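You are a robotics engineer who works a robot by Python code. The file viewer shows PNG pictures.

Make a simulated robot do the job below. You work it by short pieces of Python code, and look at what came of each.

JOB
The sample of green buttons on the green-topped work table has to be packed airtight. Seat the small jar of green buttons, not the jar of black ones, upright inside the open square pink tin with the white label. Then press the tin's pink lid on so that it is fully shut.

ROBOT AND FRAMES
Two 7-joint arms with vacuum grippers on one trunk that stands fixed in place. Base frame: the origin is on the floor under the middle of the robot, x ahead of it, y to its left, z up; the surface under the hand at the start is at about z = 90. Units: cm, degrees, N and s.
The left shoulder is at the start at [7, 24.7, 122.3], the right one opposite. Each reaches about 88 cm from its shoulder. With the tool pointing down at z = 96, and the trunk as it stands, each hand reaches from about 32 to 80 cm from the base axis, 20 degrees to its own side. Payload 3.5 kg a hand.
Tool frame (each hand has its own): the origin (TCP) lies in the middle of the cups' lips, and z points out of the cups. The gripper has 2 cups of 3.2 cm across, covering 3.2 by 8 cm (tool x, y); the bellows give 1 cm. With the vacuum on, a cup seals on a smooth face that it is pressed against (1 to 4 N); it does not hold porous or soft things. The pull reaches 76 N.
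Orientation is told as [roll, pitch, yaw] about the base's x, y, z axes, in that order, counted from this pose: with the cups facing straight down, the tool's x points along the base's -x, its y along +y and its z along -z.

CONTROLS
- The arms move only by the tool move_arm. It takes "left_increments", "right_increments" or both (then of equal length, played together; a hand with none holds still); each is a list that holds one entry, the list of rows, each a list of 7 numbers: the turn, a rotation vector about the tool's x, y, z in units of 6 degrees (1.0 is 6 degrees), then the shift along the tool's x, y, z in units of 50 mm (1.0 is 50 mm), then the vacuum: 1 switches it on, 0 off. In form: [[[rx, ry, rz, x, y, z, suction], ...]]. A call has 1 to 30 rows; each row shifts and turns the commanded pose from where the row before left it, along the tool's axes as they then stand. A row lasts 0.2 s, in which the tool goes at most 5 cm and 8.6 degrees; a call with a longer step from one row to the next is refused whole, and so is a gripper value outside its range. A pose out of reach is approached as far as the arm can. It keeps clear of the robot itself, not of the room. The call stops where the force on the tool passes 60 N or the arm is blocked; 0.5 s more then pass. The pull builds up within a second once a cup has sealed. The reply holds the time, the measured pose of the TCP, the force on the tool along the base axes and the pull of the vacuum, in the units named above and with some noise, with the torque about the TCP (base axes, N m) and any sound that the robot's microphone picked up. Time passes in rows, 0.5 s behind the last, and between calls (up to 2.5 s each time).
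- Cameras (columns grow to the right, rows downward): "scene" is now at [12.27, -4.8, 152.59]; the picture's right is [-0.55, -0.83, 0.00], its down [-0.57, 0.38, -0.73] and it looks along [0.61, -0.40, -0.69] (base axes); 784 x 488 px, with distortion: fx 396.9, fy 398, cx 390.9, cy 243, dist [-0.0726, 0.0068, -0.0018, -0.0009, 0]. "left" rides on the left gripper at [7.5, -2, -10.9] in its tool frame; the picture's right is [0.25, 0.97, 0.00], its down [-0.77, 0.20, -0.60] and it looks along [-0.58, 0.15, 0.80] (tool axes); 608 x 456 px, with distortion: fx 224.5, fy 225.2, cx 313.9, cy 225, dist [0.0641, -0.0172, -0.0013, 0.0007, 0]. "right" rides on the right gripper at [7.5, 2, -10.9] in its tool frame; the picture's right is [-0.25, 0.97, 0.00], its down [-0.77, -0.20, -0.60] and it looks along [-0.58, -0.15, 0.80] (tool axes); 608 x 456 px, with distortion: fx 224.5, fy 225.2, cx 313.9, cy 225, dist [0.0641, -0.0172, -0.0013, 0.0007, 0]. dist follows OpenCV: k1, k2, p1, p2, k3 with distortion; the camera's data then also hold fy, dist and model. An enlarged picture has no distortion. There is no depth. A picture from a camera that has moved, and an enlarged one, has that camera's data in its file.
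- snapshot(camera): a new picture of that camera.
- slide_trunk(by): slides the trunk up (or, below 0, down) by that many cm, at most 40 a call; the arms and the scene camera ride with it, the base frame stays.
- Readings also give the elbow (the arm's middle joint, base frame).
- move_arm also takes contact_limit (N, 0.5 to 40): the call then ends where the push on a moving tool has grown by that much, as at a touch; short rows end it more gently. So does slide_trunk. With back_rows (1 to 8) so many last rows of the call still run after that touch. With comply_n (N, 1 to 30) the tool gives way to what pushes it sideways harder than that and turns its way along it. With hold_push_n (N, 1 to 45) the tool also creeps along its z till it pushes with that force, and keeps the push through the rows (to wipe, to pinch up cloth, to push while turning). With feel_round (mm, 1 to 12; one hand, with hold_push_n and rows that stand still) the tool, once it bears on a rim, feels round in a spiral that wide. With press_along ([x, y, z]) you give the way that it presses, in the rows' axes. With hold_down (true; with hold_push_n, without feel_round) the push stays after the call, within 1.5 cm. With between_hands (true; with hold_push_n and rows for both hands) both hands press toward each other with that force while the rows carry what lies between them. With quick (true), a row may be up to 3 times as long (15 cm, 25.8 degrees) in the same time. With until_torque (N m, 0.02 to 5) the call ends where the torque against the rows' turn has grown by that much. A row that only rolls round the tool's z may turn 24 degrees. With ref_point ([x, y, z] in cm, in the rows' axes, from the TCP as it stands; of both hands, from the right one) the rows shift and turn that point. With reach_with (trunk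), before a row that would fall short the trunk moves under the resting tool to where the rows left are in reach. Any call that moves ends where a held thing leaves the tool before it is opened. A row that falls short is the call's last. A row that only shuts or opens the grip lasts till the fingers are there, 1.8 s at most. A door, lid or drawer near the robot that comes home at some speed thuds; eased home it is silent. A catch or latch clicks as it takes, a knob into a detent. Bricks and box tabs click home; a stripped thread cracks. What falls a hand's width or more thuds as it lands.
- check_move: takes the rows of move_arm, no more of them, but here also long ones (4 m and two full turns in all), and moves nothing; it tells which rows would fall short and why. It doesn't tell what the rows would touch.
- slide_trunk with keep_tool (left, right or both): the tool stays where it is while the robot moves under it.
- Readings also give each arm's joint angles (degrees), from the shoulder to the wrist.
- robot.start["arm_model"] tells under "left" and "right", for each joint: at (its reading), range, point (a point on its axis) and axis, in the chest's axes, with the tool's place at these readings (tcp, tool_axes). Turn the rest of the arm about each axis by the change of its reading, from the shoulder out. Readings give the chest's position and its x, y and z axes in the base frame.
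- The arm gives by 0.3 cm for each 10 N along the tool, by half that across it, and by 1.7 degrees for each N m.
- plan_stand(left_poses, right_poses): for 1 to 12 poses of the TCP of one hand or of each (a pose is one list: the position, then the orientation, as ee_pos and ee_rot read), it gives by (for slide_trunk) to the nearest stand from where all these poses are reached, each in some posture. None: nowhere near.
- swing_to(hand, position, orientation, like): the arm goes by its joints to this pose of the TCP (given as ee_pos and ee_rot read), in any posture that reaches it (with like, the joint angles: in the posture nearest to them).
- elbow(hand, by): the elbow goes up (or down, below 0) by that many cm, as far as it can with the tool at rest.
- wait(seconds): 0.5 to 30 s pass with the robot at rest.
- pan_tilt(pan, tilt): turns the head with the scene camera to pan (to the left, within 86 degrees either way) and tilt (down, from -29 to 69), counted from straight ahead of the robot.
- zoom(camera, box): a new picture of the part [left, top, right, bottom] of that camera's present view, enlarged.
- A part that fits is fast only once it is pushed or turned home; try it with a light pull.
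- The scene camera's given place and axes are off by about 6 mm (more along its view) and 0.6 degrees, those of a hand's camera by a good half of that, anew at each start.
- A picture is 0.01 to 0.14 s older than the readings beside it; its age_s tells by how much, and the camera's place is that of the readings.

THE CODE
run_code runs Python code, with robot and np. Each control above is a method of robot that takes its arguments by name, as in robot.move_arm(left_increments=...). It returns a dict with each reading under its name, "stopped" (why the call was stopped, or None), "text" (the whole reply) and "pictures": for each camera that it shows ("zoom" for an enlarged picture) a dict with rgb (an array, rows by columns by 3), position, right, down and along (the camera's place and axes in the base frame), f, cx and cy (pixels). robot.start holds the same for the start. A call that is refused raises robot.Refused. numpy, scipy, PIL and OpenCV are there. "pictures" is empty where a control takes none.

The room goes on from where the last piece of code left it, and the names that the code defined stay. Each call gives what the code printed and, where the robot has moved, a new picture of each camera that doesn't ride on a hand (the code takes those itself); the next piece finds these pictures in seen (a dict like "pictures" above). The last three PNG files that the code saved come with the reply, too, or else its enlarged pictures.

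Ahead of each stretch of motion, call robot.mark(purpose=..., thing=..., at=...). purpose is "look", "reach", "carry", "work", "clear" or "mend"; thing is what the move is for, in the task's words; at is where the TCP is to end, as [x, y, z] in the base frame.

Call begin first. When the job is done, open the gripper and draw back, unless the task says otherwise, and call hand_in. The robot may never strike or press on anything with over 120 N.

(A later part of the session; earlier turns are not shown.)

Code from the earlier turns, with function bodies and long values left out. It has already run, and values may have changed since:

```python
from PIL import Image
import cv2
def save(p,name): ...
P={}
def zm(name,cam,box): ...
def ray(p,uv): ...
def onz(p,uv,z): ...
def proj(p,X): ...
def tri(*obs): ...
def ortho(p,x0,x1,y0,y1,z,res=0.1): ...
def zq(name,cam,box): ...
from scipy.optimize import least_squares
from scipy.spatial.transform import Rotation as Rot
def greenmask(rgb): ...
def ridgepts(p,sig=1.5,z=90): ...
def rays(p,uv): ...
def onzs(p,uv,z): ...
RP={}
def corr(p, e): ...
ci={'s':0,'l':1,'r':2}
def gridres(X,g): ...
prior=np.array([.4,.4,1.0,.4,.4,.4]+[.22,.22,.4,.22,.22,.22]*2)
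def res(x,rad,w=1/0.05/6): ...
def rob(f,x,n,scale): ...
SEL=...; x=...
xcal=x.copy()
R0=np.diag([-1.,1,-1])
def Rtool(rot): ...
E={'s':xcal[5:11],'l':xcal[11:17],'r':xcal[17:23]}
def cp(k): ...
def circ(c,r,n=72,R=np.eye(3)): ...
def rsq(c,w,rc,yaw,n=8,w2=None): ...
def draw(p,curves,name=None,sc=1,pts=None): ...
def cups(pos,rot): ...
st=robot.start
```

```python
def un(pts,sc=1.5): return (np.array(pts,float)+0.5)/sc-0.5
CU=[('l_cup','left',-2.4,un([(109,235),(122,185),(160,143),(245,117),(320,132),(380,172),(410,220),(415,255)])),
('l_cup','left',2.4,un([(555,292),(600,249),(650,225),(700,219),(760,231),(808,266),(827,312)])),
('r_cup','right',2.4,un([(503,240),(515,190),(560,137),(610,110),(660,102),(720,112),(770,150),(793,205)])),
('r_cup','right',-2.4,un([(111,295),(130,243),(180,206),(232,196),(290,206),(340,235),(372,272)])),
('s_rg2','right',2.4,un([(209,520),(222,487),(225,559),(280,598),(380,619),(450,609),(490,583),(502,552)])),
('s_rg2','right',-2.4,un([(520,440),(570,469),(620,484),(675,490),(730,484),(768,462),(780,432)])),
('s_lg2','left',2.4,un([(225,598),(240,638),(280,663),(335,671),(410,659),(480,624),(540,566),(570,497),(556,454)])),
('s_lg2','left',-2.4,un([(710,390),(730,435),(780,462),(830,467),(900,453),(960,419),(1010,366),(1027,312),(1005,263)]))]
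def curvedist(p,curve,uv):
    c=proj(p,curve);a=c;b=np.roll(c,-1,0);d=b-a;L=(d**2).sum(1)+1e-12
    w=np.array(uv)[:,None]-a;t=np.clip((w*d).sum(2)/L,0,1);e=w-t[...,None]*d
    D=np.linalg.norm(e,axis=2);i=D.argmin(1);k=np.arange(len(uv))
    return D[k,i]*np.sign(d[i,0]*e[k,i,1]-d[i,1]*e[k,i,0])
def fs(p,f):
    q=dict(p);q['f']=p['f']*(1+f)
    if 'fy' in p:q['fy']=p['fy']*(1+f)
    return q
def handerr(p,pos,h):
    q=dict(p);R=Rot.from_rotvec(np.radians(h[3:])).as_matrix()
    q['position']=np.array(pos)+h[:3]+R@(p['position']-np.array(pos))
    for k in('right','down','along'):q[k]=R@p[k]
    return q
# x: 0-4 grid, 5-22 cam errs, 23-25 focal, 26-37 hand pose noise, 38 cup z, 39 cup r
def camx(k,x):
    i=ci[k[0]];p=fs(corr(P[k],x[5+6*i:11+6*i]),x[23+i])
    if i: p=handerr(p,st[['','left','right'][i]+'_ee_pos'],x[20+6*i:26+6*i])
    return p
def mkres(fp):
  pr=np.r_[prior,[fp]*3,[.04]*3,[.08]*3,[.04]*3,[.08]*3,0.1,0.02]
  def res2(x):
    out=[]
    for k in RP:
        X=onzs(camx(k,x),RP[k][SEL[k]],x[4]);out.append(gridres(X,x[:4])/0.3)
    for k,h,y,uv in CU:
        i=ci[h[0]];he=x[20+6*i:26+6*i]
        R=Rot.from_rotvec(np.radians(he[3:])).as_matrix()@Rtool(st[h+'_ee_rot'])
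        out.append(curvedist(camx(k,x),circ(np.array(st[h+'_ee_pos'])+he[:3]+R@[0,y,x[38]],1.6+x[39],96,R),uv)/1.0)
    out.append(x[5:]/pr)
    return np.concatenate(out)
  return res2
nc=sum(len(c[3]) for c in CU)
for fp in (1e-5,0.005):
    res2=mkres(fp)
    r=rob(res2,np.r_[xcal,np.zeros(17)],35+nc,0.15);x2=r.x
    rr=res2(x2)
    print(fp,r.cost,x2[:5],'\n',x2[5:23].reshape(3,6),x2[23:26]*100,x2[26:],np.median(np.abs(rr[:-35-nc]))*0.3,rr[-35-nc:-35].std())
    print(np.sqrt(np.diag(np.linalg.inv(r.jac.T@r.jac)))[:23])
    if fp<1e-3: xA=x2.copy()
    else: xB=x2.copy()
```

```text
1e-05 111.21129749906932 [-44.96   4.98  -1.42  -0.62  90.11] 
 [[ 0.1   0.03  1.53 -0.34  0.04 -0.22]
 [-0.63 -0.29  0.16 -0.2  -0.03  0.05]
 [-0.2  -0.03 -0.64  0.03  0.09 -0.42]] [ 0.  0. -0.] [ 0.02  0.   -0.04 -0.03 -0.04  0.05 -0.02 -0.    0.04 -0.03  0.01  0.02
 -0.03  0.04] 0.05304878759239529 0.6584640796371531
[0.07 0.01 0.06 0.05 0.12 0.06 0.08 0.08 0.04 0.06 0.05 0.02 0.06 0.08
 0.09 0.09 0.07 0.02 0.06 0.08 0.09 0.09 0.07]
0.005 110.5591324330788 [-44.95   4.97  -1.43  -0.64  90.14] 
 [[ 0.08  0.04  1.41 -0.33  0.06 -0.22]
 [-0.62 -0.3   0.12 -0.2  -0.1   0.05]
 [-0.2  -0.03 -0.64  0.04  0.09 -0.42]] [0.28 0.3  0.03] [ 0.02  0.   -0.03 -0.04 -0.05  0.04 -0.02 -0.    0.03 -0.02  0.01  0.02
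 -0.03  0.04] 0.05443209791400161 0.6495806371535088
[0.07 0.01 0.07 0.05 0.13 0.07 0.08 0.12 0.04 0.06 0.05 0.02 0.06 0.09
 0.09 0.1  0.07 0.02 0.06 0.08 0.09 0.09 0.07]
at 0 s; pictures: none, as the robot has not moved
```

```python
def gridres2(X,g,dsp):
    a=np.radians(g[0]);sp=g[1];sp2=sp+dsp
    u=(X[:,:2]-[58,-36])@[np.cos(a),np.sin(a)]-g[2];v=(X[:,:2]-[58,-36])@[-np.sin(a),np.cos(a)]-g[3]
    ru=u-np.round(u/sp)*sp;rv=v-np.round(v/sp2)*sp2
    return np.where(np.abs(ru)<np.abs(rv),ru,rv)
prior=np.array([.6,.6,1.2,.6,.6,.6]+[.35,.35,.6,.35,.35,.35]*2)
def mkres(fp):
  pr=np.r_[prior,[fp]*3,[.04]*3,[.08]*3,[.04]*3,[.08]*3,0.1,0.1,0.2]
  def res2(x):
    out=[]
    for k in RP:
        X=onzs(camx(k,x),RP[k][SEL[k]],x[4]);out.append(gridres2(X,x[:4],x[40])/0.3)
    for k,h,y,uv in CU:
        i=ci[h[0]];he=x[20+6*i:26+6*i]
        R=Rot.from_rotvec(np.radians(he[3:])).as_matrix()@Rtool(st[h+'_ee_rot'])
        out.append(curvedist(camx(k,x),circ(np.array(st[h+'_ee_pos'])+he[:3]+R@[0,y,x[38]],1.6+x[39],96,R),uv)/1.0)
    out.append(x[5:]/pr)
    return np.concatenate(out)
  return res2
for fp in (1e-5,0.005):
    res2=mkres(fp)
    r=rob(res2,np.r_[xA[:40],0],36+nc,0.3);x2=r.x
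    rr=res2(x2)
    print(fp,r.cost,x2[:5],'\n',x2[5:23].reshape(3,6),x2[23:26]*100,x2[26:],np.median(np.abs(rr[:-36-nc]))*0.3,rr[-36-nc:-36].std())
    print(np.sqrt(np.diag(np.linalg.inv(r.jac.T@r.jac)))[:23])
    if fp<1e-3: xA=x2.copy()
    else: xB=x2.copy()
ims=[]
for k in ('sB','lB','rC','rB'):
    p=camx(k,xB);im=cv2.resize(p['rgb'],None,fx=1,fy=1).copy();rr=gridres2(onzs(p,RP[k],xB[4]),xB[:4],xB[40])
    for u,e in zip(RP[k],rr):
        t=np.clip(e/0.2,-1,1);im[int(u[1]+.5),int(u[0]+.5)]=(255*(1+min(t,0)),255*(1-abs(t)),255*(1-max(t,0)))
    ims.append(im[:454,:608])
Image.fromarray(np.vstack([np.hstack(ims[:2]),np.hstack(ims[2:])])).save('a.png')
```

```text
1e-05 161.67373765484794 [-44.95   4.95  -1.56  -0.59  90.08] 
 [[ 0.18 -0.09  1.52 -0.51 -0.05 -0.21]
 [-0.67 -0.3   0.16 -0.18  0.13  0.09]
 [-0.24 -0.02 -0.61  0.15  0.25 -0.42]] [0. 0. 0.] [ 0.01  0.    0.01 -0.01 -0.02  0.04 -0.02 -0.   -0.01  0.01  0.01  0.
 -0.01  0.04  0.03] 0.05363633867264817 0.6267788681750773
[0.06 0.01 0.06 0.04 0.12 0.06 0.08 0.08 0.05 0.06 0.05 0.02 0.06 0.08
 0.09 0.09 0.07 0.02 0.06 0.08 0.09 0.09 0.07]
0.005 160.69342548155137 [-44.95   4.95  -1.54  -0.57  90.06] 
 [[ 0.2  -0.1   1.48 -0.51 -0.07 -0.21]
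 [-0.67 -0.31  0.14 -0.19  0.11  0.09]
 [-0.24 -0.02 -0.66  0.13  0.26 -0.42]] [0.11 0.18 0.29] [ 0.02 -0.    0.01 -0.01 -0.02  0.04 -0.02  0.   -0.    0.02  0.    0.01
 -0.01  0.04  0.03] 0.052677199488417877 0.6163371685803571
[0.07 0.01 0.07 0.05 0.13 0.07 0.08 0.11 0.05 0.06 0.05 0.03 0.06 0.09
 0.09 0.11 0.07 0.02 0.06 0.09 0.09 0.09 0.07]
at 0 s; pictures: a.png
```

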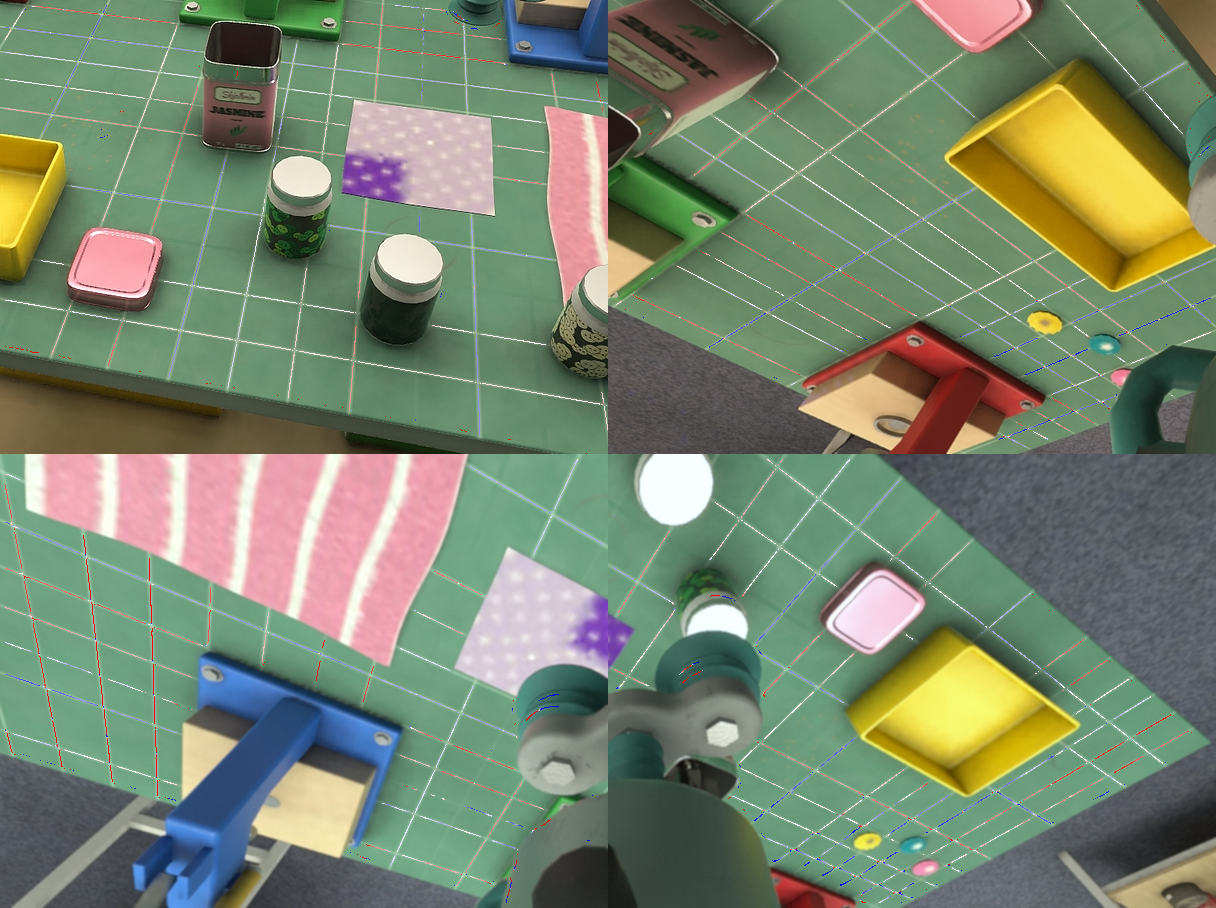

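```python
def uvgrid(X,g):
    a=np.radians(g[0])
    return np.stack([(X[:,:2]-[58,-36])@[np.cos(a),np.sin(a)],(X[:,:2]-[58,-36])@[-np.sin(a),np.cos(a)]],1)
AS={}
for k in RP:
    X=onzs(camx(k,xA),RP[k],xA[4]);w=uvgrid(X,xA)-xA[2:4];sp=np.array([xA[1],xA[1]+xA[40]])
    n=np.round(w/sp);rr=w-n*sp;ax=np.abs(rr).argmin(1);ii=np.arange(len(X))
    ok=(np.abs(rr[ii,ax])<0.4)&(np.abs(rr[ii,1-ax])>0.6)&(np.linalg.norm(X[:,:2]-[58,-36],axis=1)<48)
    idx=np.nonzero(ok)[0][::2]
    AS[k]=(idx,ax[idx],(n[idx,ax[idx]]+20+40*ax[idx]).astype(int))
lid_=np.concatenate([AS[k][2] for k in RP]);W=np.ones(len(lid_))
pr=np.r_[prior,[1e-5]*3,[.04]*3,[.08]*3,[.04]*3,[.08]*3,0.1,0.1]
def res3(x,full=False):
    vals=np.concatenate([uvgrid(onzs(camx(k,x),RP[k][AS[k][0]],x[4]),x)[np.arange(len(AS[k][0])),AS[k][1]] for k in RP])
    cnt=np.bincount(lid_,W,80);m=np.bincount(lid_,vals*W,80)/np.maximum(cnt,1e-9)
    e=vals-m[lid_]
    if full:return e,m,cnt
    out=[e*np.sqrt(W)/0.15]
    L=np.arange(80);out.append(np.where(cnt>15,m-(x[2+L//40]+(L%40-20)*x[1]),0)/0.1)
    for k,h,y,uv in CU:
        i=ci[h[0]];he=x[20+6*i:26+6*i]
        R=Rot.from_rotvec(np.radians(he[3:])).as_matrix()@Rtool(st[h+'_ee_rot'])
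        out.append(curvedist(camx(k,x),circ(np.array(st[h+'_ee_pos'])+he[:3]+R@[0,y,x[38]],1.6+x[39],96,R),uv)/1.0)
    out.append(x[5:]/pr)
    return np.concatenate(out)
x3=xA[:40].copy()
for it in range(6):
    e,m,cnt=res3(x3,True);W=1/(1+(e/max(0.03,0.1/(it+1)))**2)**2
    r=least_squares(res3,x3,x_scale='jac');x3=r.x
    print(np.median(np.abs(e)),x3[:5])
print(x3[5:23].reshape(3,6),x3[26:]);print(np.sqrt(np.diag(np.linalg.inv(r.jac.T@r.jac)))[:23]);print(res3(x3)[-35-nc:-35].std())
e,GM,GC=res3(x3,True);ZT=x3[4]
E={'s':x3[5:11],'l':x3[11:17],'r':x3[17:23]}
zq('s_rim','scene',[388,172,444,208]);draw(P['s_rim'],[],'a.png',1.5)
zq('s_jar2','scene',[402,236,480,294]);draw(P['s_jar2'],[],'b.png',1.5)
zq('s_lid2','scene',[322,268,392,318]);draw(P['s_lid2'],[],'c.png',1.5);
```

```text
0.011832127226163891 [-44.97   4.98  -1.42  -0.57  90.05]
0.009582332133017957 [-44.97   4.98  -1.4   -0.56  90.03]
0.009149803566367964 [-44.97   4.98  -1.39  -0.56  90.03]
0.0089893080246497 [-44.97   4.98  -1.39  -0.56  90.02]
0.008865112836490496 [-44.97   4.98  -1.39  -0.56  90.02]
0.008809864553134261 [-44.97   4.98  -1.39  -0.56  90.02]
[[ 0.16 -0.    1.53 -0.4  -0.03 -0.2 ]
 [-0.67 -0.31  0.15 -0.25  0.11  0.05]
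 [-0.21 -0.04 -0.63  0.03  0.13 -0.44]] [ 0.02  0.   -0.01 -0.02 -0.03  0.05 -0.02 -0.    0.01 -0.01  0.    0.01
 -0.01  0.04]
[0.06 0.01 0.05 0.04 0.11 0.05 0.08 0.08 0.02 0.05 0.04 0.02 0.06 0.08
 0.08 0.08 0.07 0.02 0.06 0.08 0.08 0.08 0.07]
0.6463004918425422
at 0 s; pictures: a.png, b.png, c.png
```

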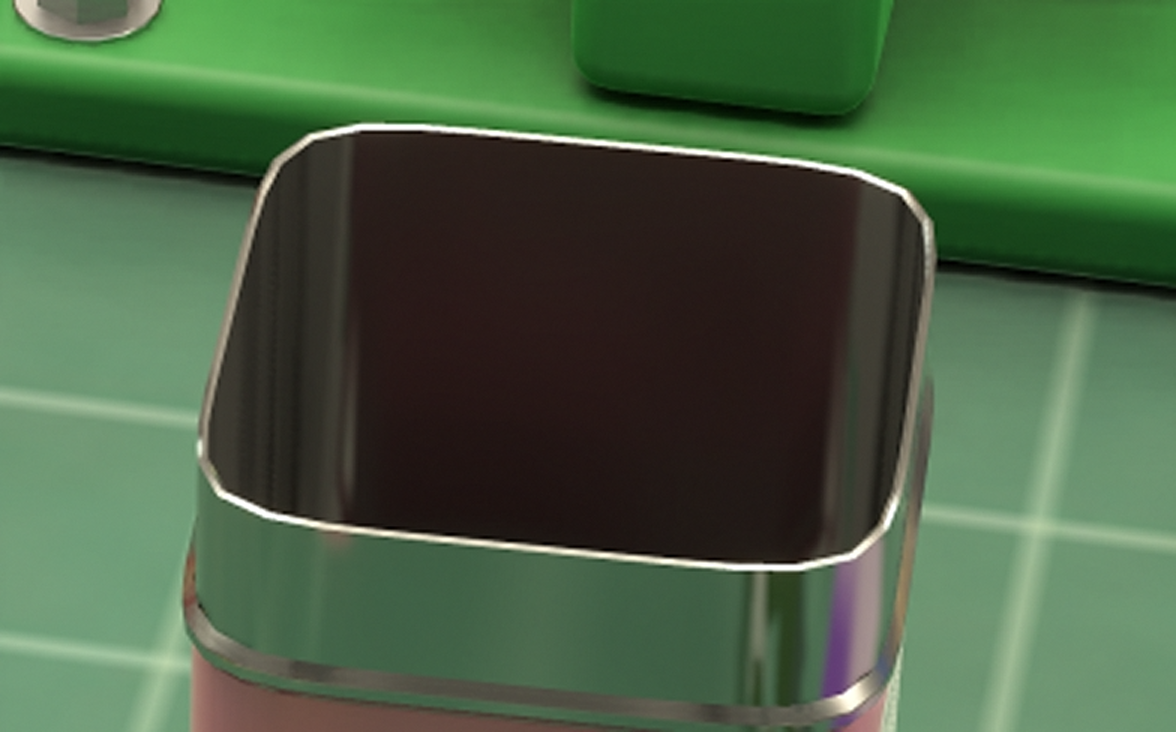

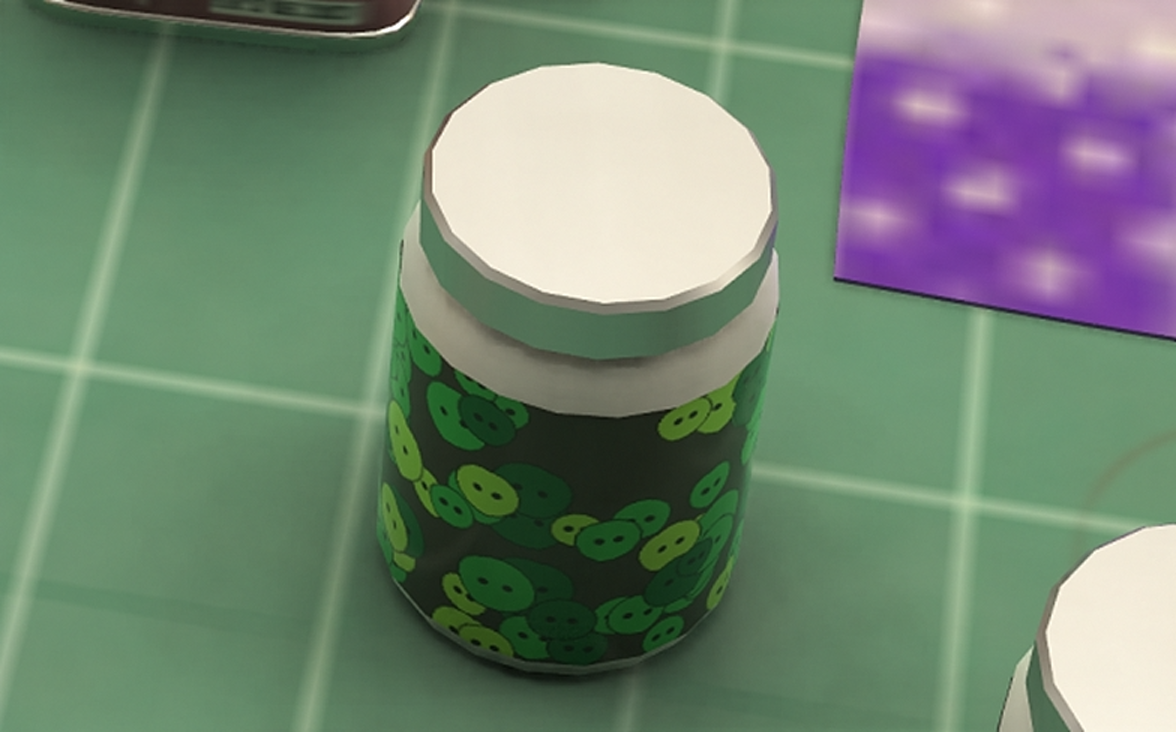

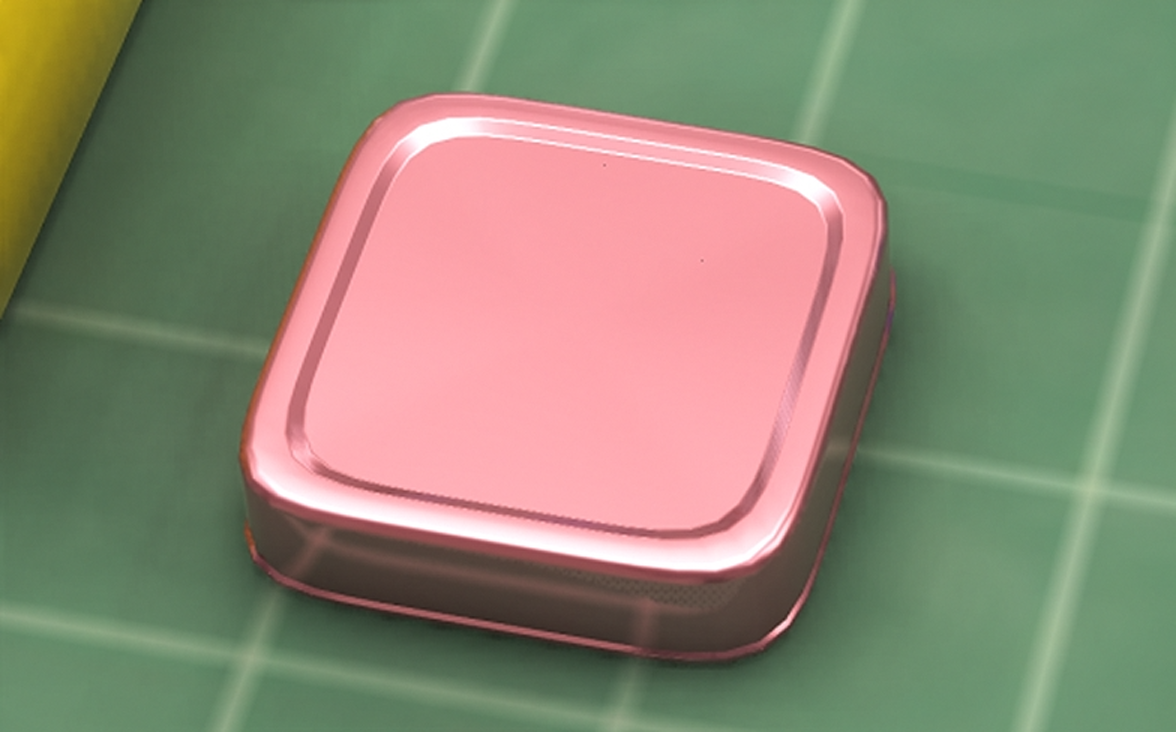

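```python
zq('r_lid2','right',[400,138,492,207]);draw(P['r_lid2'],[],'a.png',1.5)
zq('l_lid2','left',[112,108,204,177]);draw(P['l_lid2'],[],'b.png',1.5)
draw(P['l_tin'],[],'c.png',1.5);
```

```text
at 0 s; pictures: a.png, b.png, c.png
```

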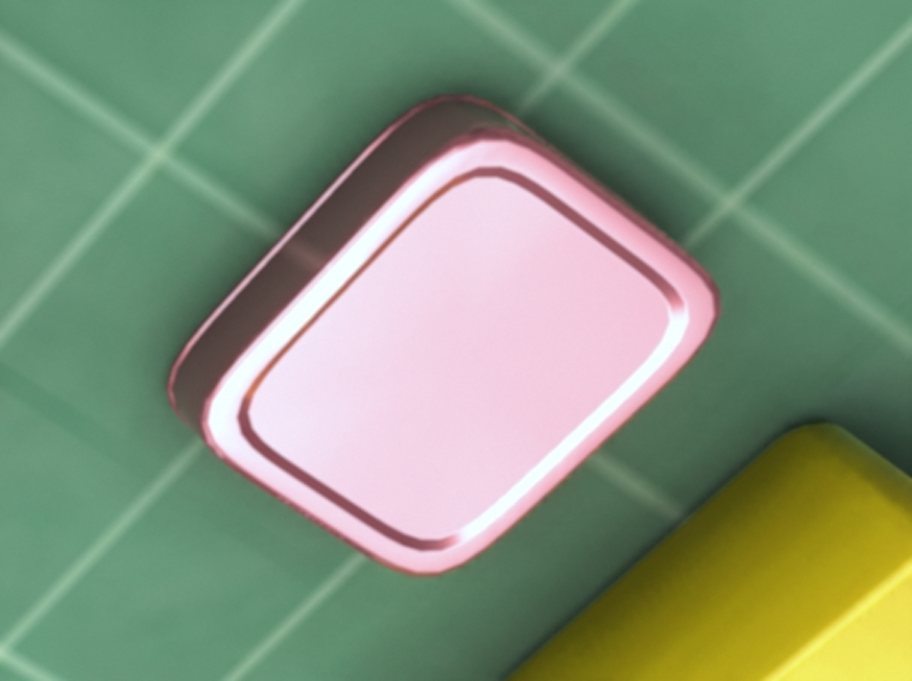

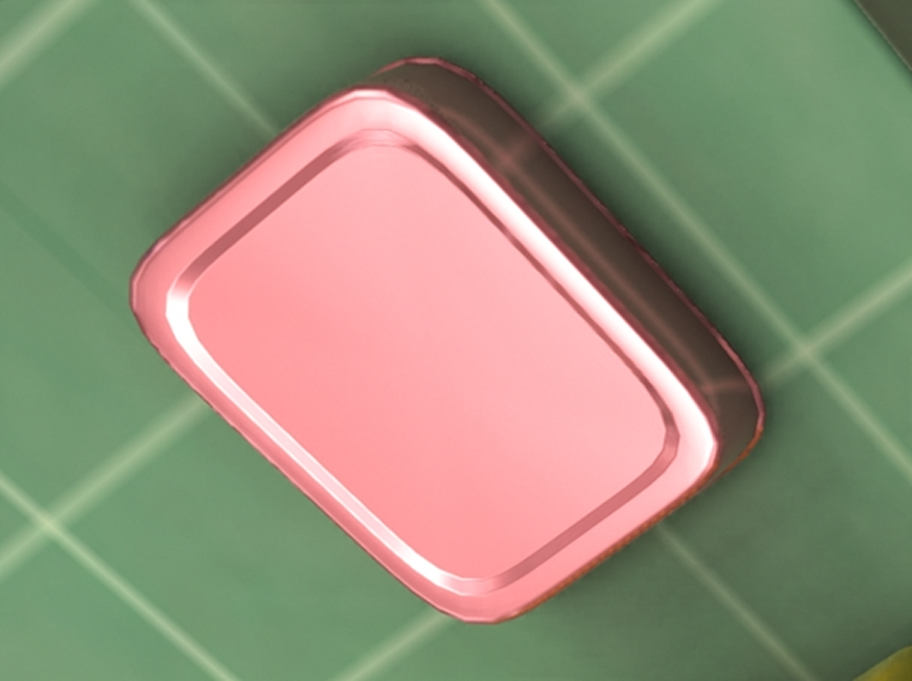

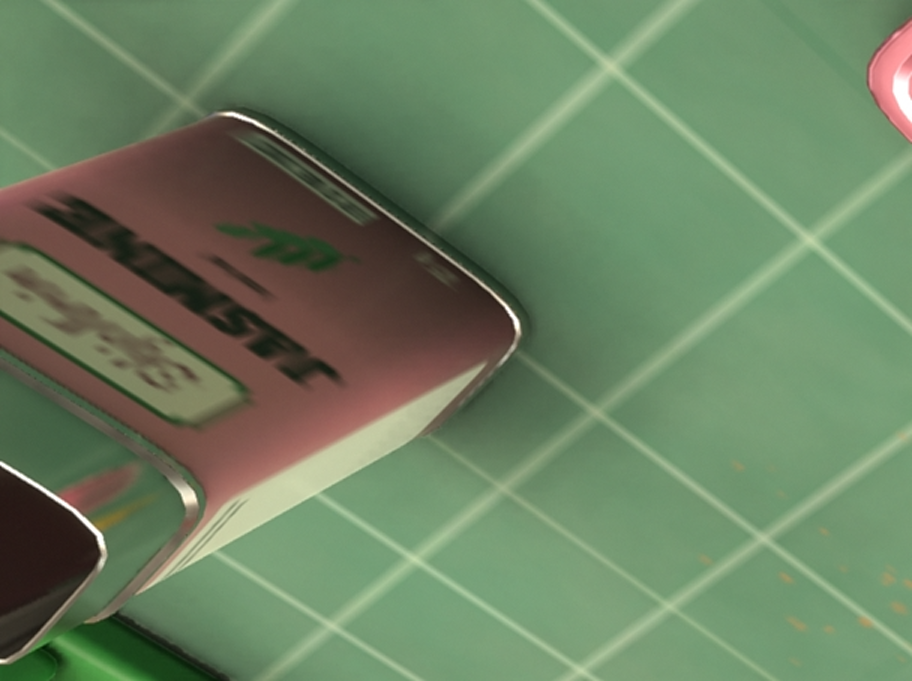

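```python
def c0(k): return camx(k,x3)
def fitm(model,obs,x0):
    f=lambda x:np.concatenate([curvedist(p,model(x),uv) for p,uv in obs])
    r=least_squares(f,x0,loss='soft_l1',f_scale=1.0,diff_step=1e-5);print('  rms',np.sqrt((r.fun**2).mean()).round(2),'max',np.abs(r.fun).max().round(2));return r.x
sq=lambda x:rsq(x[:3],x[3],x[4],x[5])
lidobs=[(c0('s_lid2'),un([(480,137),(600,153),(740,177),(803,197),(827,235),(805,325),(770,455),(745,503),(690,529),(600,518),(480,500),(370,481),(320,460),(304,420),(335,325),(385,200),(418,155)])),
(c0('r_lid2'),un([(490,176),(550,205),(620,258),(668,310),(650,355),(560,440),(470,522),(430,540),(380,516),(290,459),(250,420),(272,372),(350,285),(430,205)])),
(c0('l_lid2'),un([(380,145),(430,160),(520,252),(620,360),(664,430),(640,470),(560,530),(475,578),(420,553),(320,461),(215,362),(188,310),(215,268),(320,177)]))]
LID=fitm(sq,lidobs,[58.2,-26.9,91.5,6,1,47]);print('lid panel',LID)
lidb=[(c0('s_lid2'),un([(256,558),(285,585),(400,610),(550,635),(680,657),(750,650),(795,617),(830,520),(870,380)])),
(c0('r_lid2'),un([(170,385),(200,332),(300,222),(400,120),(450,97),(490,105)])),
(c0('l_lid2'),un([(420,60),(470,77),(560,165),(680,295),(750,380),(763,420)]))]
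LB=fitm(sq,lidb,[58.2,-26.9,90,7.6,1.4,47]);print('lid bottom',LB)
rimobs=[(c0('s_rim'),un([(400,127),(600,145),(790,162),(860,174),(905,194),(929,228),(926,290),(911,390),(895,490),(884,530),(853,556),(795,567),(700,561),(500,542),(330,525),(265,514),(220,492),(202,455),(211,390),(238,275),(262,195),(277,163),(311,139)])),
(c0('l_tin'),un([(5,466),(60,502),(98,532),(103,555),(85,590),(50,630),(20,655)])),
(c0('r_cup'),un([(545,485),(570,456),(600,448),(650,465),(700,487),(728,510),(715,535),(692,556)]))]
RIM=fitm(sq,rimobs,[69,-48.5,101,7.3,1.4,48]);print('rim',RIM)
print('rim rect',fitm(lambda x:rsq(x[:3],x[3],x[4],x[5],w2=x[6]),rimobs,np.r_[RIM,RIM[3]]))
botobs=[(c0('s_tin'),np.array([(269,417),(283,431),(330,437),(400,443),(450,447),(470,441),(477,428)])),
(c0('l_tin'),un([(228,113),(280,140),(380,207),(470,273),(510,310),(518,335),(495,372),(440,425)]))]
BOT=fitm(lambda x:rsq(x[:3],RIM[3]+.2,x[3],x[4]),botobs,[69,-48.5,90.2,1.4,48]);print('bottom',BOT)
jarobs=[(c0('s_jar2'),un([(432,165),(445,127),(480,91),(540,68),(598,63),(656,73),(708,96),(750,133),(770,180),(769,222),(741,262),(690,291),(622,303),(552,297),(492,272),(450,235)])),
(c0('r_cup'),un([(594,100),(606,68),(640,40),(685,31),(725,42),(750,72),(756,105)]))]
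JAR=fitm(lambda x:circ(x[:3],x[3]),jarobs,[52.3,-43,99,2.6]);print('jar',JAR)
jb=[(c0('s_jar2'),un([(400,588),(440,632),(490,662),(560,675),(630,664),(690,632),(725,595)]))]
JB=fitm(lambda x:circ([JAR[0],JAR[1],90.15],x[0]),jb,[3]);print(JB)
jb=[(c0('s_jar2'),un([(402,290),(420,332),(470,377),(550,410),(620,417),(690,400),(750,362),(777,315)]))]
JB2=fitm(lambda x:circ([JAR[0],JAR[1],x[1]],x[0]),jb,[3,96]);print(JB2)
draw(c0('s_tin'),[sq(RIM),rsq([RIM[0],RIM[1],90.2],RIM[3]+.2,RIM[4],RIM[5]),rsq([RIM[0],RIM[1],RIM[2]-1.8],RIM[3]+.2,RIM[4],RIM[5])],'a.png',1.5)
draw(c0('s_lid2'),[sq(LID),sq(LB),rsq(LID[:3]+[0,0,0.05],LB[3]-.1,LB[4],LID[5])],'b.png',1.5);
```

```text
rms 1.64 max 5.92
lid panel [ 57.95 -26.87  91.7    6.07   1.09  45.28]
  rms 1.39 max 3.14
lid bottom [ 58.   -26.86  90.14   7.72   1.5   45.73]
  rms 1.73 max 4.91
rim [ 68.15 -47.96 101.22   7.2    1.3   47.56]
  rms 1.64 max 4.55
rim rect [ 68.14 -47.95 101.23   7.22   1.28  47.65   7.16]
  rms 1.3 max 3.65
bottom [ 68.28 -48.05  90.22   1.19  49.34]
  rms 0.91 max 2.05
jar [ 52.43 -43.11  98.38   2.57]
  rms 0.0 max 0.0
[0.]
  rms 0.51 max 0.94
[ 2.91 96.32]
at 0 s; pictures: a.png, b.png
```

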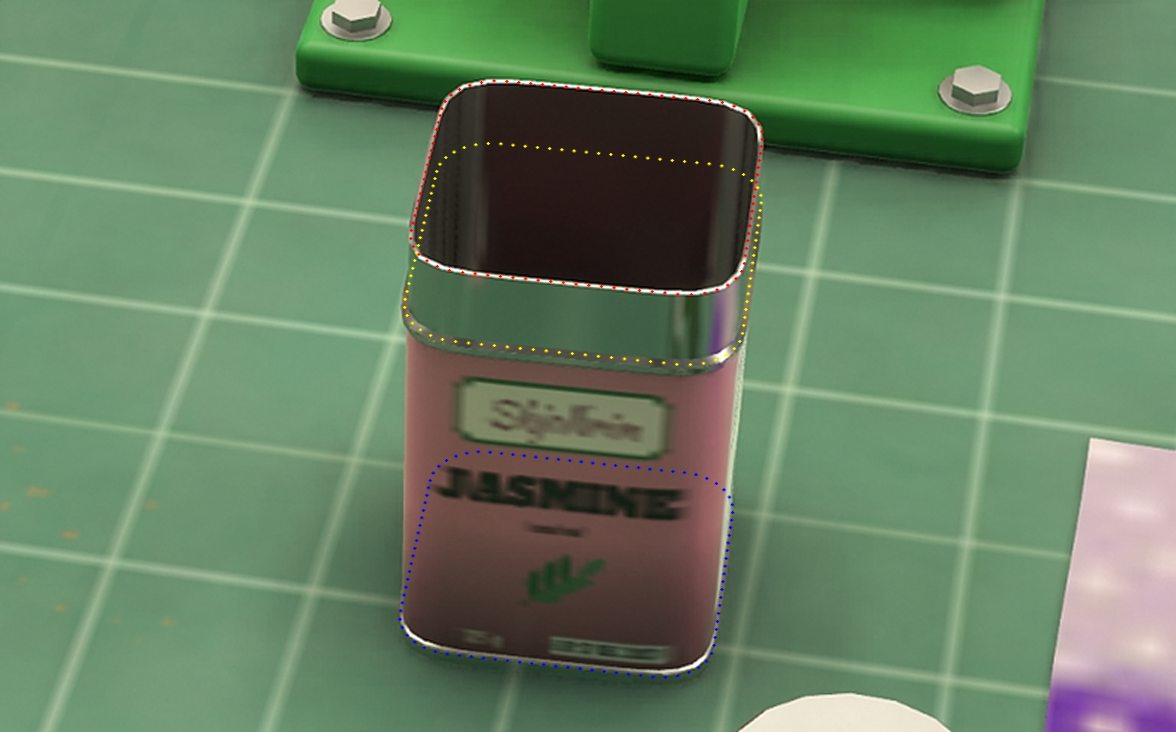

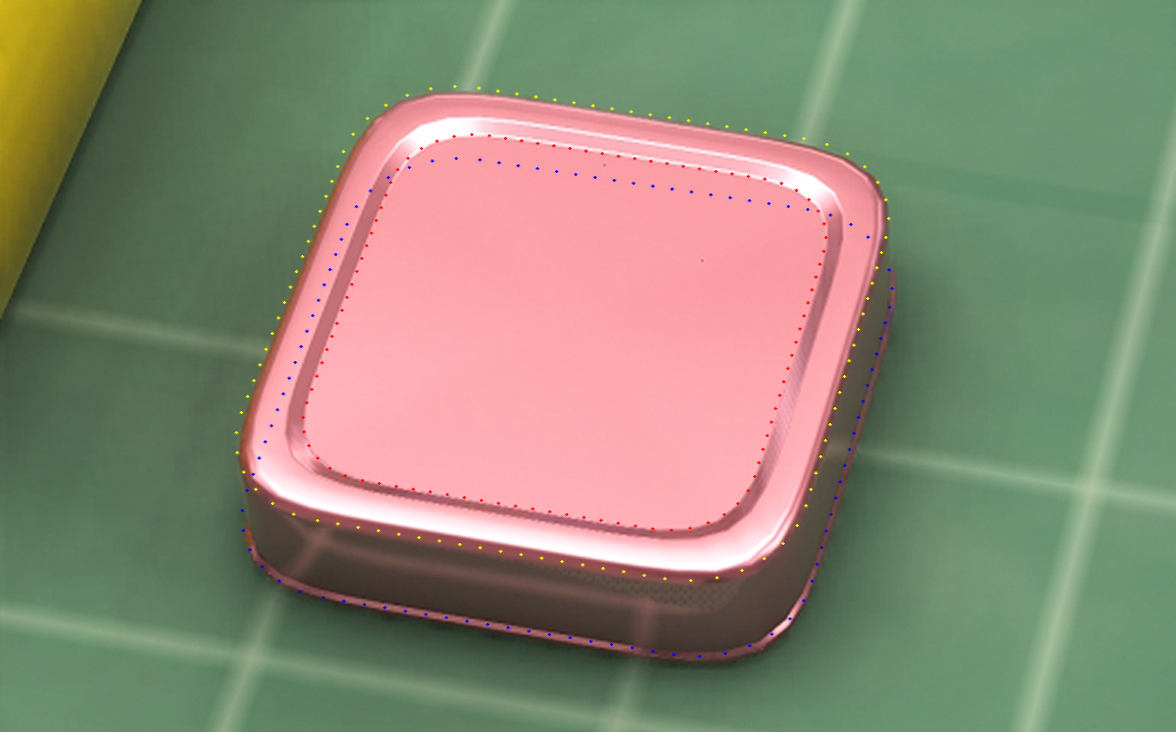

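```python
capb=[(c0('s_jar2'),un([(420,245),(436,285),(478,325),(535,350),(600,359),(668,351),(725,324),(762,286)]))]
print('cap lower edge',fitm(lambda x:circ([JAR[0],JAR[1],x[1]],x[0]),capb,[2.7,97.3]))
capt=[(c0('s_jar2'),un([(424,195),(443,241),(485,280),(547,307),(622,313),(692,301),(745,270),(775,226)]))]
print('cap upper edge',fitm(lambda x:circ([JAR[0],JAR[1],x[1]],x[0]),capt,[2.7,98.3]))
print('green press column',onz(c0('s0'),(423,179),91.5),'black jar',onz(c0('s0'),(491,290),98.4))
def rows_for(poses,start,suc):
    p,R=start;out=[]
    for i,(q,Q) in enumerate(poses):
        rv=np.degrees(Rot.from_matrix(R.T@Q).as_rotvec())/6
        d=R.T@(np.array(q)-p)/5
        out.append([*map(float,rv),*map(float,d),float(suc[i] if hasattr(suc,'__len__') else suc)]);p,R=np.array(q,float),Q
    return out
start=(np.array(st['right_ee_pos']),Rtool(st['right_ee_rot']))
ps=[([52.4,-41.7,102],[0,0,2.6]),([52.4,-41.7,98],[0,0,2.6]),([52.4,-41.7,112],[0,0,2.6]),([68.1,-46.5,112],[0,0,2.6]),([68.1,-46.5,104],[0,0,2.6]),([68.1,-47.8,99],[12,0,2.6]),([68.1,-47.8,106],[0,0,2.6]),([58,-26.9,100],[0,0,0.4]),([58,-26.9,91.3],[0,0,0.4]),([58,-26.9,106],[0,0,0.4]),([68.15,-47.96,106],[0,0,2.6]),([68.15,-47.96,99],[0,0,2.6])]
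r=robot.check_move(right_increments=[rows_for([(p,Rtool(o)) for p,o in ps],start,0)]);print(r)
print(robot.plan_stand(right_poses=[p+o for p,o in ps]))
```

```text
rms 1.5 max 2.26
cap lower edge [ 2.69 97.29]
  rms 1.14 max 1.53
cap upper edge [ 2.67 98.24]
green press column [ 81.14 -60.39  91.5 ] black jar [ 40.11 -44.13  98.4 ]
{'stopped': None, 'text': 'every row is in reach', 'every row is in reach': '', 'pictures': {}}
{'stopped': None, 'text': 'by: None', 'by': None, 'pictures': {}}
at 0 s; pictures: scene
```

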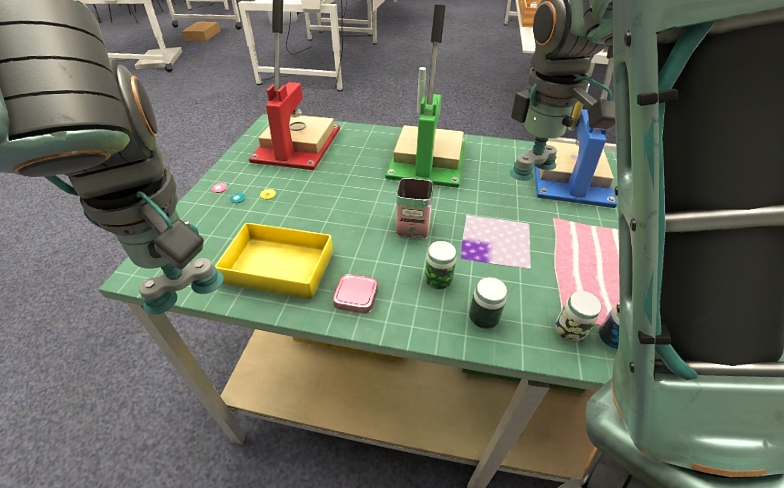

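```python
for p,o in ps+[([68.1,-48.1,99],[-12,0,2.6]),([68.1,-47.8,99],[8,0,2.6]),([68.2,-49.4,112],[0,0,2.6])]: print(p,o,robot.plan_stand(right_poses=[p+o])['text'])
zq('s_oth','scene',[410,230,640,360]);save(P['s_oth'],'a.png')
zq('r_oth','right',[130,0,390,195]);save(P['r_oth'],'b.png')
```

```text
[52.4, -41.7, 102] [0, 0, 2.6] by: 0.0
[52.4, -41.7, 98] [0, 0, 2.6] by: 0.0
[52.4, -41.7, 112] [0, 0, 2.6] by: 0.0
[68.1, -46.5, 112] [0, 0, 2.6] by: 0.0
[68.1, -46.5, 104] [0, 0, 2.6] by: 0.0
[68.1, -47.8, 99] [12, 0, 2.6] by: None
[68.1, -47.8, 106] [0, 0, 2.6] by: 0.0
[58, -26.9, 100] [0, 0, 0.4] by: 0.0
[58, -26.9, 91.3] [0, 0, 0.4] by: 0.0
[58, -26.9, 106] [0, 0, 0.4] by: 0.0
[68.15, -47.96, 106] [0, 0, 2.6] by: 0.0
[68.15, -47.96, 99] [0, 0, 2.6] by: 0.0
[68.1, -48.1, 99] [-12, 0, 2.6] by: 0.0
[68.1, -47.8, 99] [8, 0, 2.6] by: None
[68.2, -49.4, 112] [0, 0, 2.6] by: None
at 0 s; pictures: scene, a.png, b.png
```

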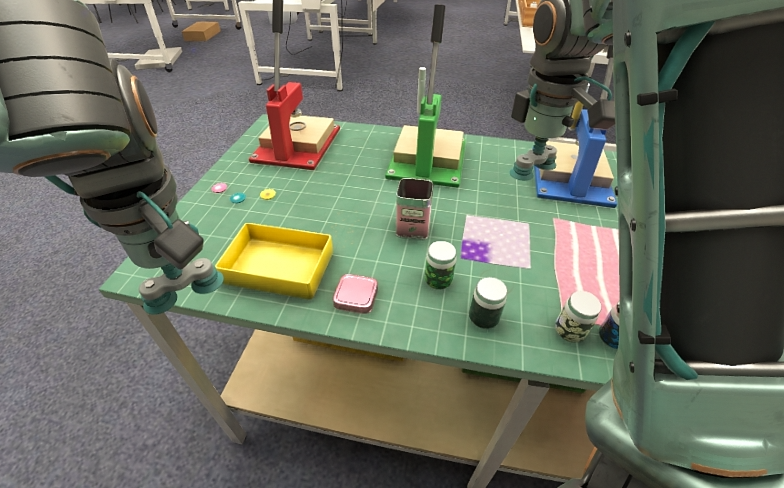

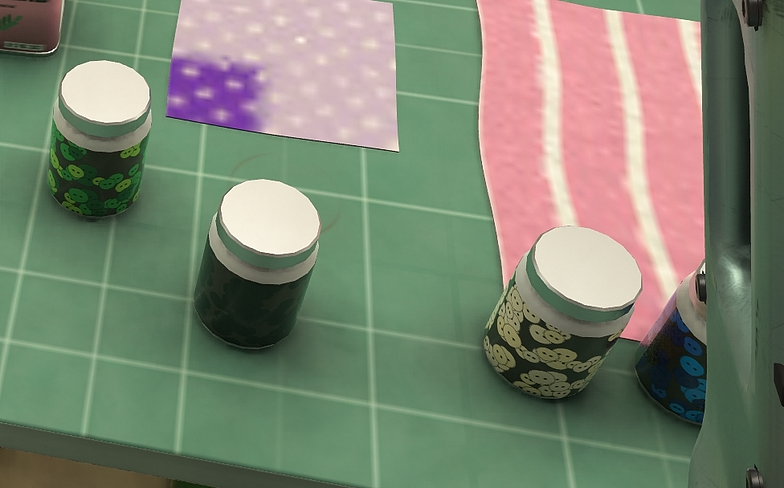

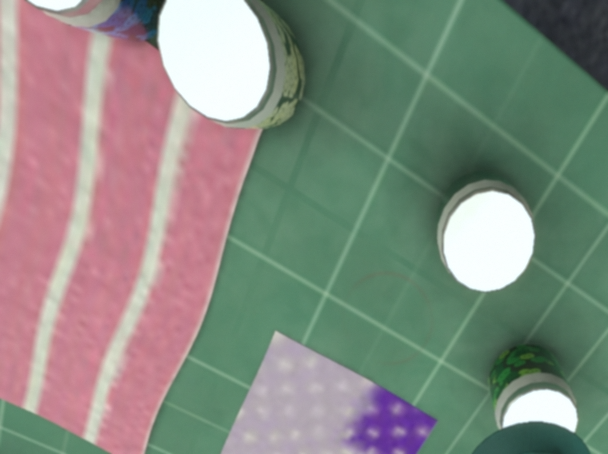

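```python
AM=st['arm_model']['right']
def fk(q):
    T=np.eye(4);pts=[]
    for i in range(7):
        R=Rot.from_rotvec(np.radians(q[i]-AM['at'][i])*np.array(AM['axis'][i])).as_matrix();p=np.array(AM['point'][i])
        pts.append(T[:3,:3]@p+T[:3,3]+[0.07,-0.02,122.32])
        M=np.eye(4);M[:3,:3]=R;M[:3,3]=p-R@p;T=T@M
    return T[:3,:3]@AM['tcp']+T[:3,3]+[0.07,-0.02,122.32],T[:3,:3]@np.array(AM['tool_axes']).T,np.array(pts)
for e in (2,10,15,20,25,30,35,40):
    q=np.array(AM['at']);q[3]=e;_,_,pts=fk(q);print(e,np.linalg.norm(pts[5]-pts[1]).round(2))
for p,o in [([68.1,-46.5,112],[0,0,2.6]),([68.1,-47.8,99.3],[12,0,2.6]),([68.1,-48.1,99.3],[-12,0,2.6]),([68.2,-49.4,111],[0,0,2.6]),([68.15,-47.96,101],[0,0,2.6])]:
    w=np.array(p)-19*Rtool(o)[:,2];print(p,o,np.linalg.norm(w-pts[1]).round(2))
for dx in (0.5,1,1.5):
    ps2=ps[:5]+[([68.1+dx,-47.8,99],[12,0,2.6])]
    print(dx,robot.check_move(right_increments=[rows_for([(p,Rtool(o)) for p,o in ps2],start,0)])['text'])
```

```text
2 68.0
10 68.18
15 68.13
20 67.95
25 67.64
30 67.21
35 66.64
40 65.95
[68.1, -46.5, 112] [0, 0, 2.6] 65.41
[68.1, -47.8, 99.3] [12, 0, 2.6] 67.09
[68.1, -48.1, 99.3] [-12, 0, 2.6] 64.06
[68.2, -49.4, 111] [0, 0, 2.6] 66.4
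[68.15, -47.96, 101] [0, 0, 2.6] 65.43
0.5 every row is in reach
1 every row is in reach
1.5 every row is in reach
at 0 s; pictures: scene
```

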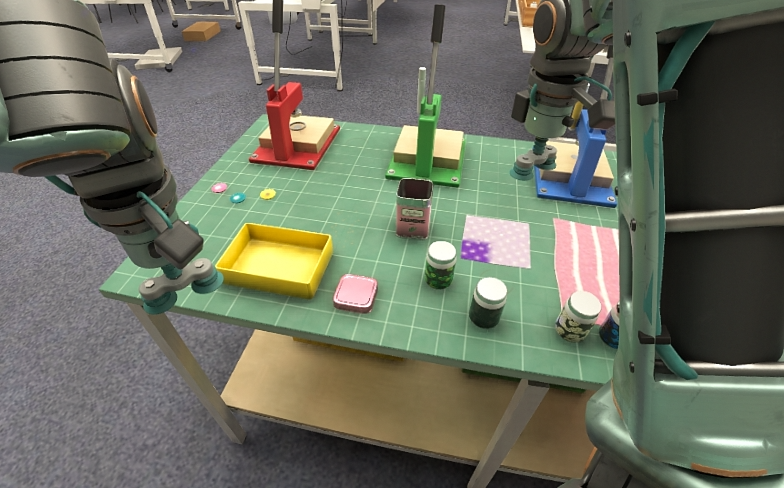

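```python
from scipy.spatial.transform import Slerp
from math import comb
CMD=[np.array(st['right_ee_pos'],float),Rtool(st['right_ee_rot'])]
def ease(n):
    t=np.arange(1,n+1)/n;return 0.25*t+0.75*(3*t**2-2*t**3)
def bez(ctrl,Rend,n,rspan=(0,1),start=None):
    p0,Rs=start or CMD
    c=np.array([p0]+list(ctrl),float);m=len(c)-1;t=np.linspace(0,1,400)
    B=sum(comb(m,i)*(t**i*(1-t)**(m-i))[:,None]*c[i] for i in range(m+1))
    L=np.r_[0,np.cumsum(np.linalg.norm(np.diff(B,axis=0),axis=1))];L/=max(L[-1],1e-9)
    sl=Slerp([0,1],Rot.from_matrix([Rs,Rend]))
    return [(np.array([np.interp(s,L,B[:,j]) for j in range(3)]),sl(float(np.clip((s-rspan[0])/(rspan[1]-rspan[0]),0,1))).as_matrix()) for s in ease(n)]
LOG=[]
def go(poses,suc,**kw):
    global last
    rows=rows_for(poses,tuple(CMD),suc)
    r=robot.move_arm(right_increments=[rows],**kw);last=r;LOG.append(r)
    CMD[0],CMD[1]=np.array(poses[-1][0],float),poses[-1][1]
    print('target',CMD[0],Rot.from_matrix(CMD[1]@R0).as_euler('xyz',degrees=True))
    print('\n'.join(l for l in r['text'].split('\n') if not l.startswith(('left_','chest axes','head','trunk'))));print('stopped:',r['stopped'])
    if r['stopped']: CMD[0],CMD[1]=np.array(r['right_ee_pos'],float),Rtool(r['right_ee_rot'])
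    return r
YAW=2.6;u=np.array([-np.sin(np.radians(YAW)),np.cos(np.radians(YAW)),0])
b=0.98
G=np.r_[JAR[:2],0]+u*(2.4-b)
robot.mark(purpose='reach',thing='small jar of green buttons',at=[float(G[0]),float(G[1]),98.3])
poses=bez([G+[0,0,111],G+[0,0,99.8]],Rtool([0,0,YAW]),9)
r=go(poses,0)
zq('s_h','scene',[395,215,485,295]);zq('r_h','right',[225,140,405,290])
for k,n in(('s_h','a.png'),('r_h','b.png')):
    draw(cp(k),cups(r['right_ee_pos'],r['right_ee_rot'])+[circ(JAR[:3],JAR[3])],n,1.5)
```

```text
target [ 52.36 -41.69  99.8 ] [0.  0.  2.6]
clock: 2.2
right_ee_pos: [52.43, -41.84, 99.72]
right_ee_rot: [-0.2, 0.2, 2.2]
right_contact_force: [-0.2, -0.2, 0.5]
right_wrist_torque: [0.02, 0.05, 0.03]
right_pull: 0.0
right_joint angles: [129.9, 1.2, -33.1, 100.5, -28.0, -30.9, -10.4]
right_elbow: [36.17, -27.01, 143.1]
right joints allow a turn about the tool's z of: [210.0, -180.0]
chest position: [0.08, -0.04, 122.33]
stopped: None
at 2 s; pictures: scene, a.png, b.png
```

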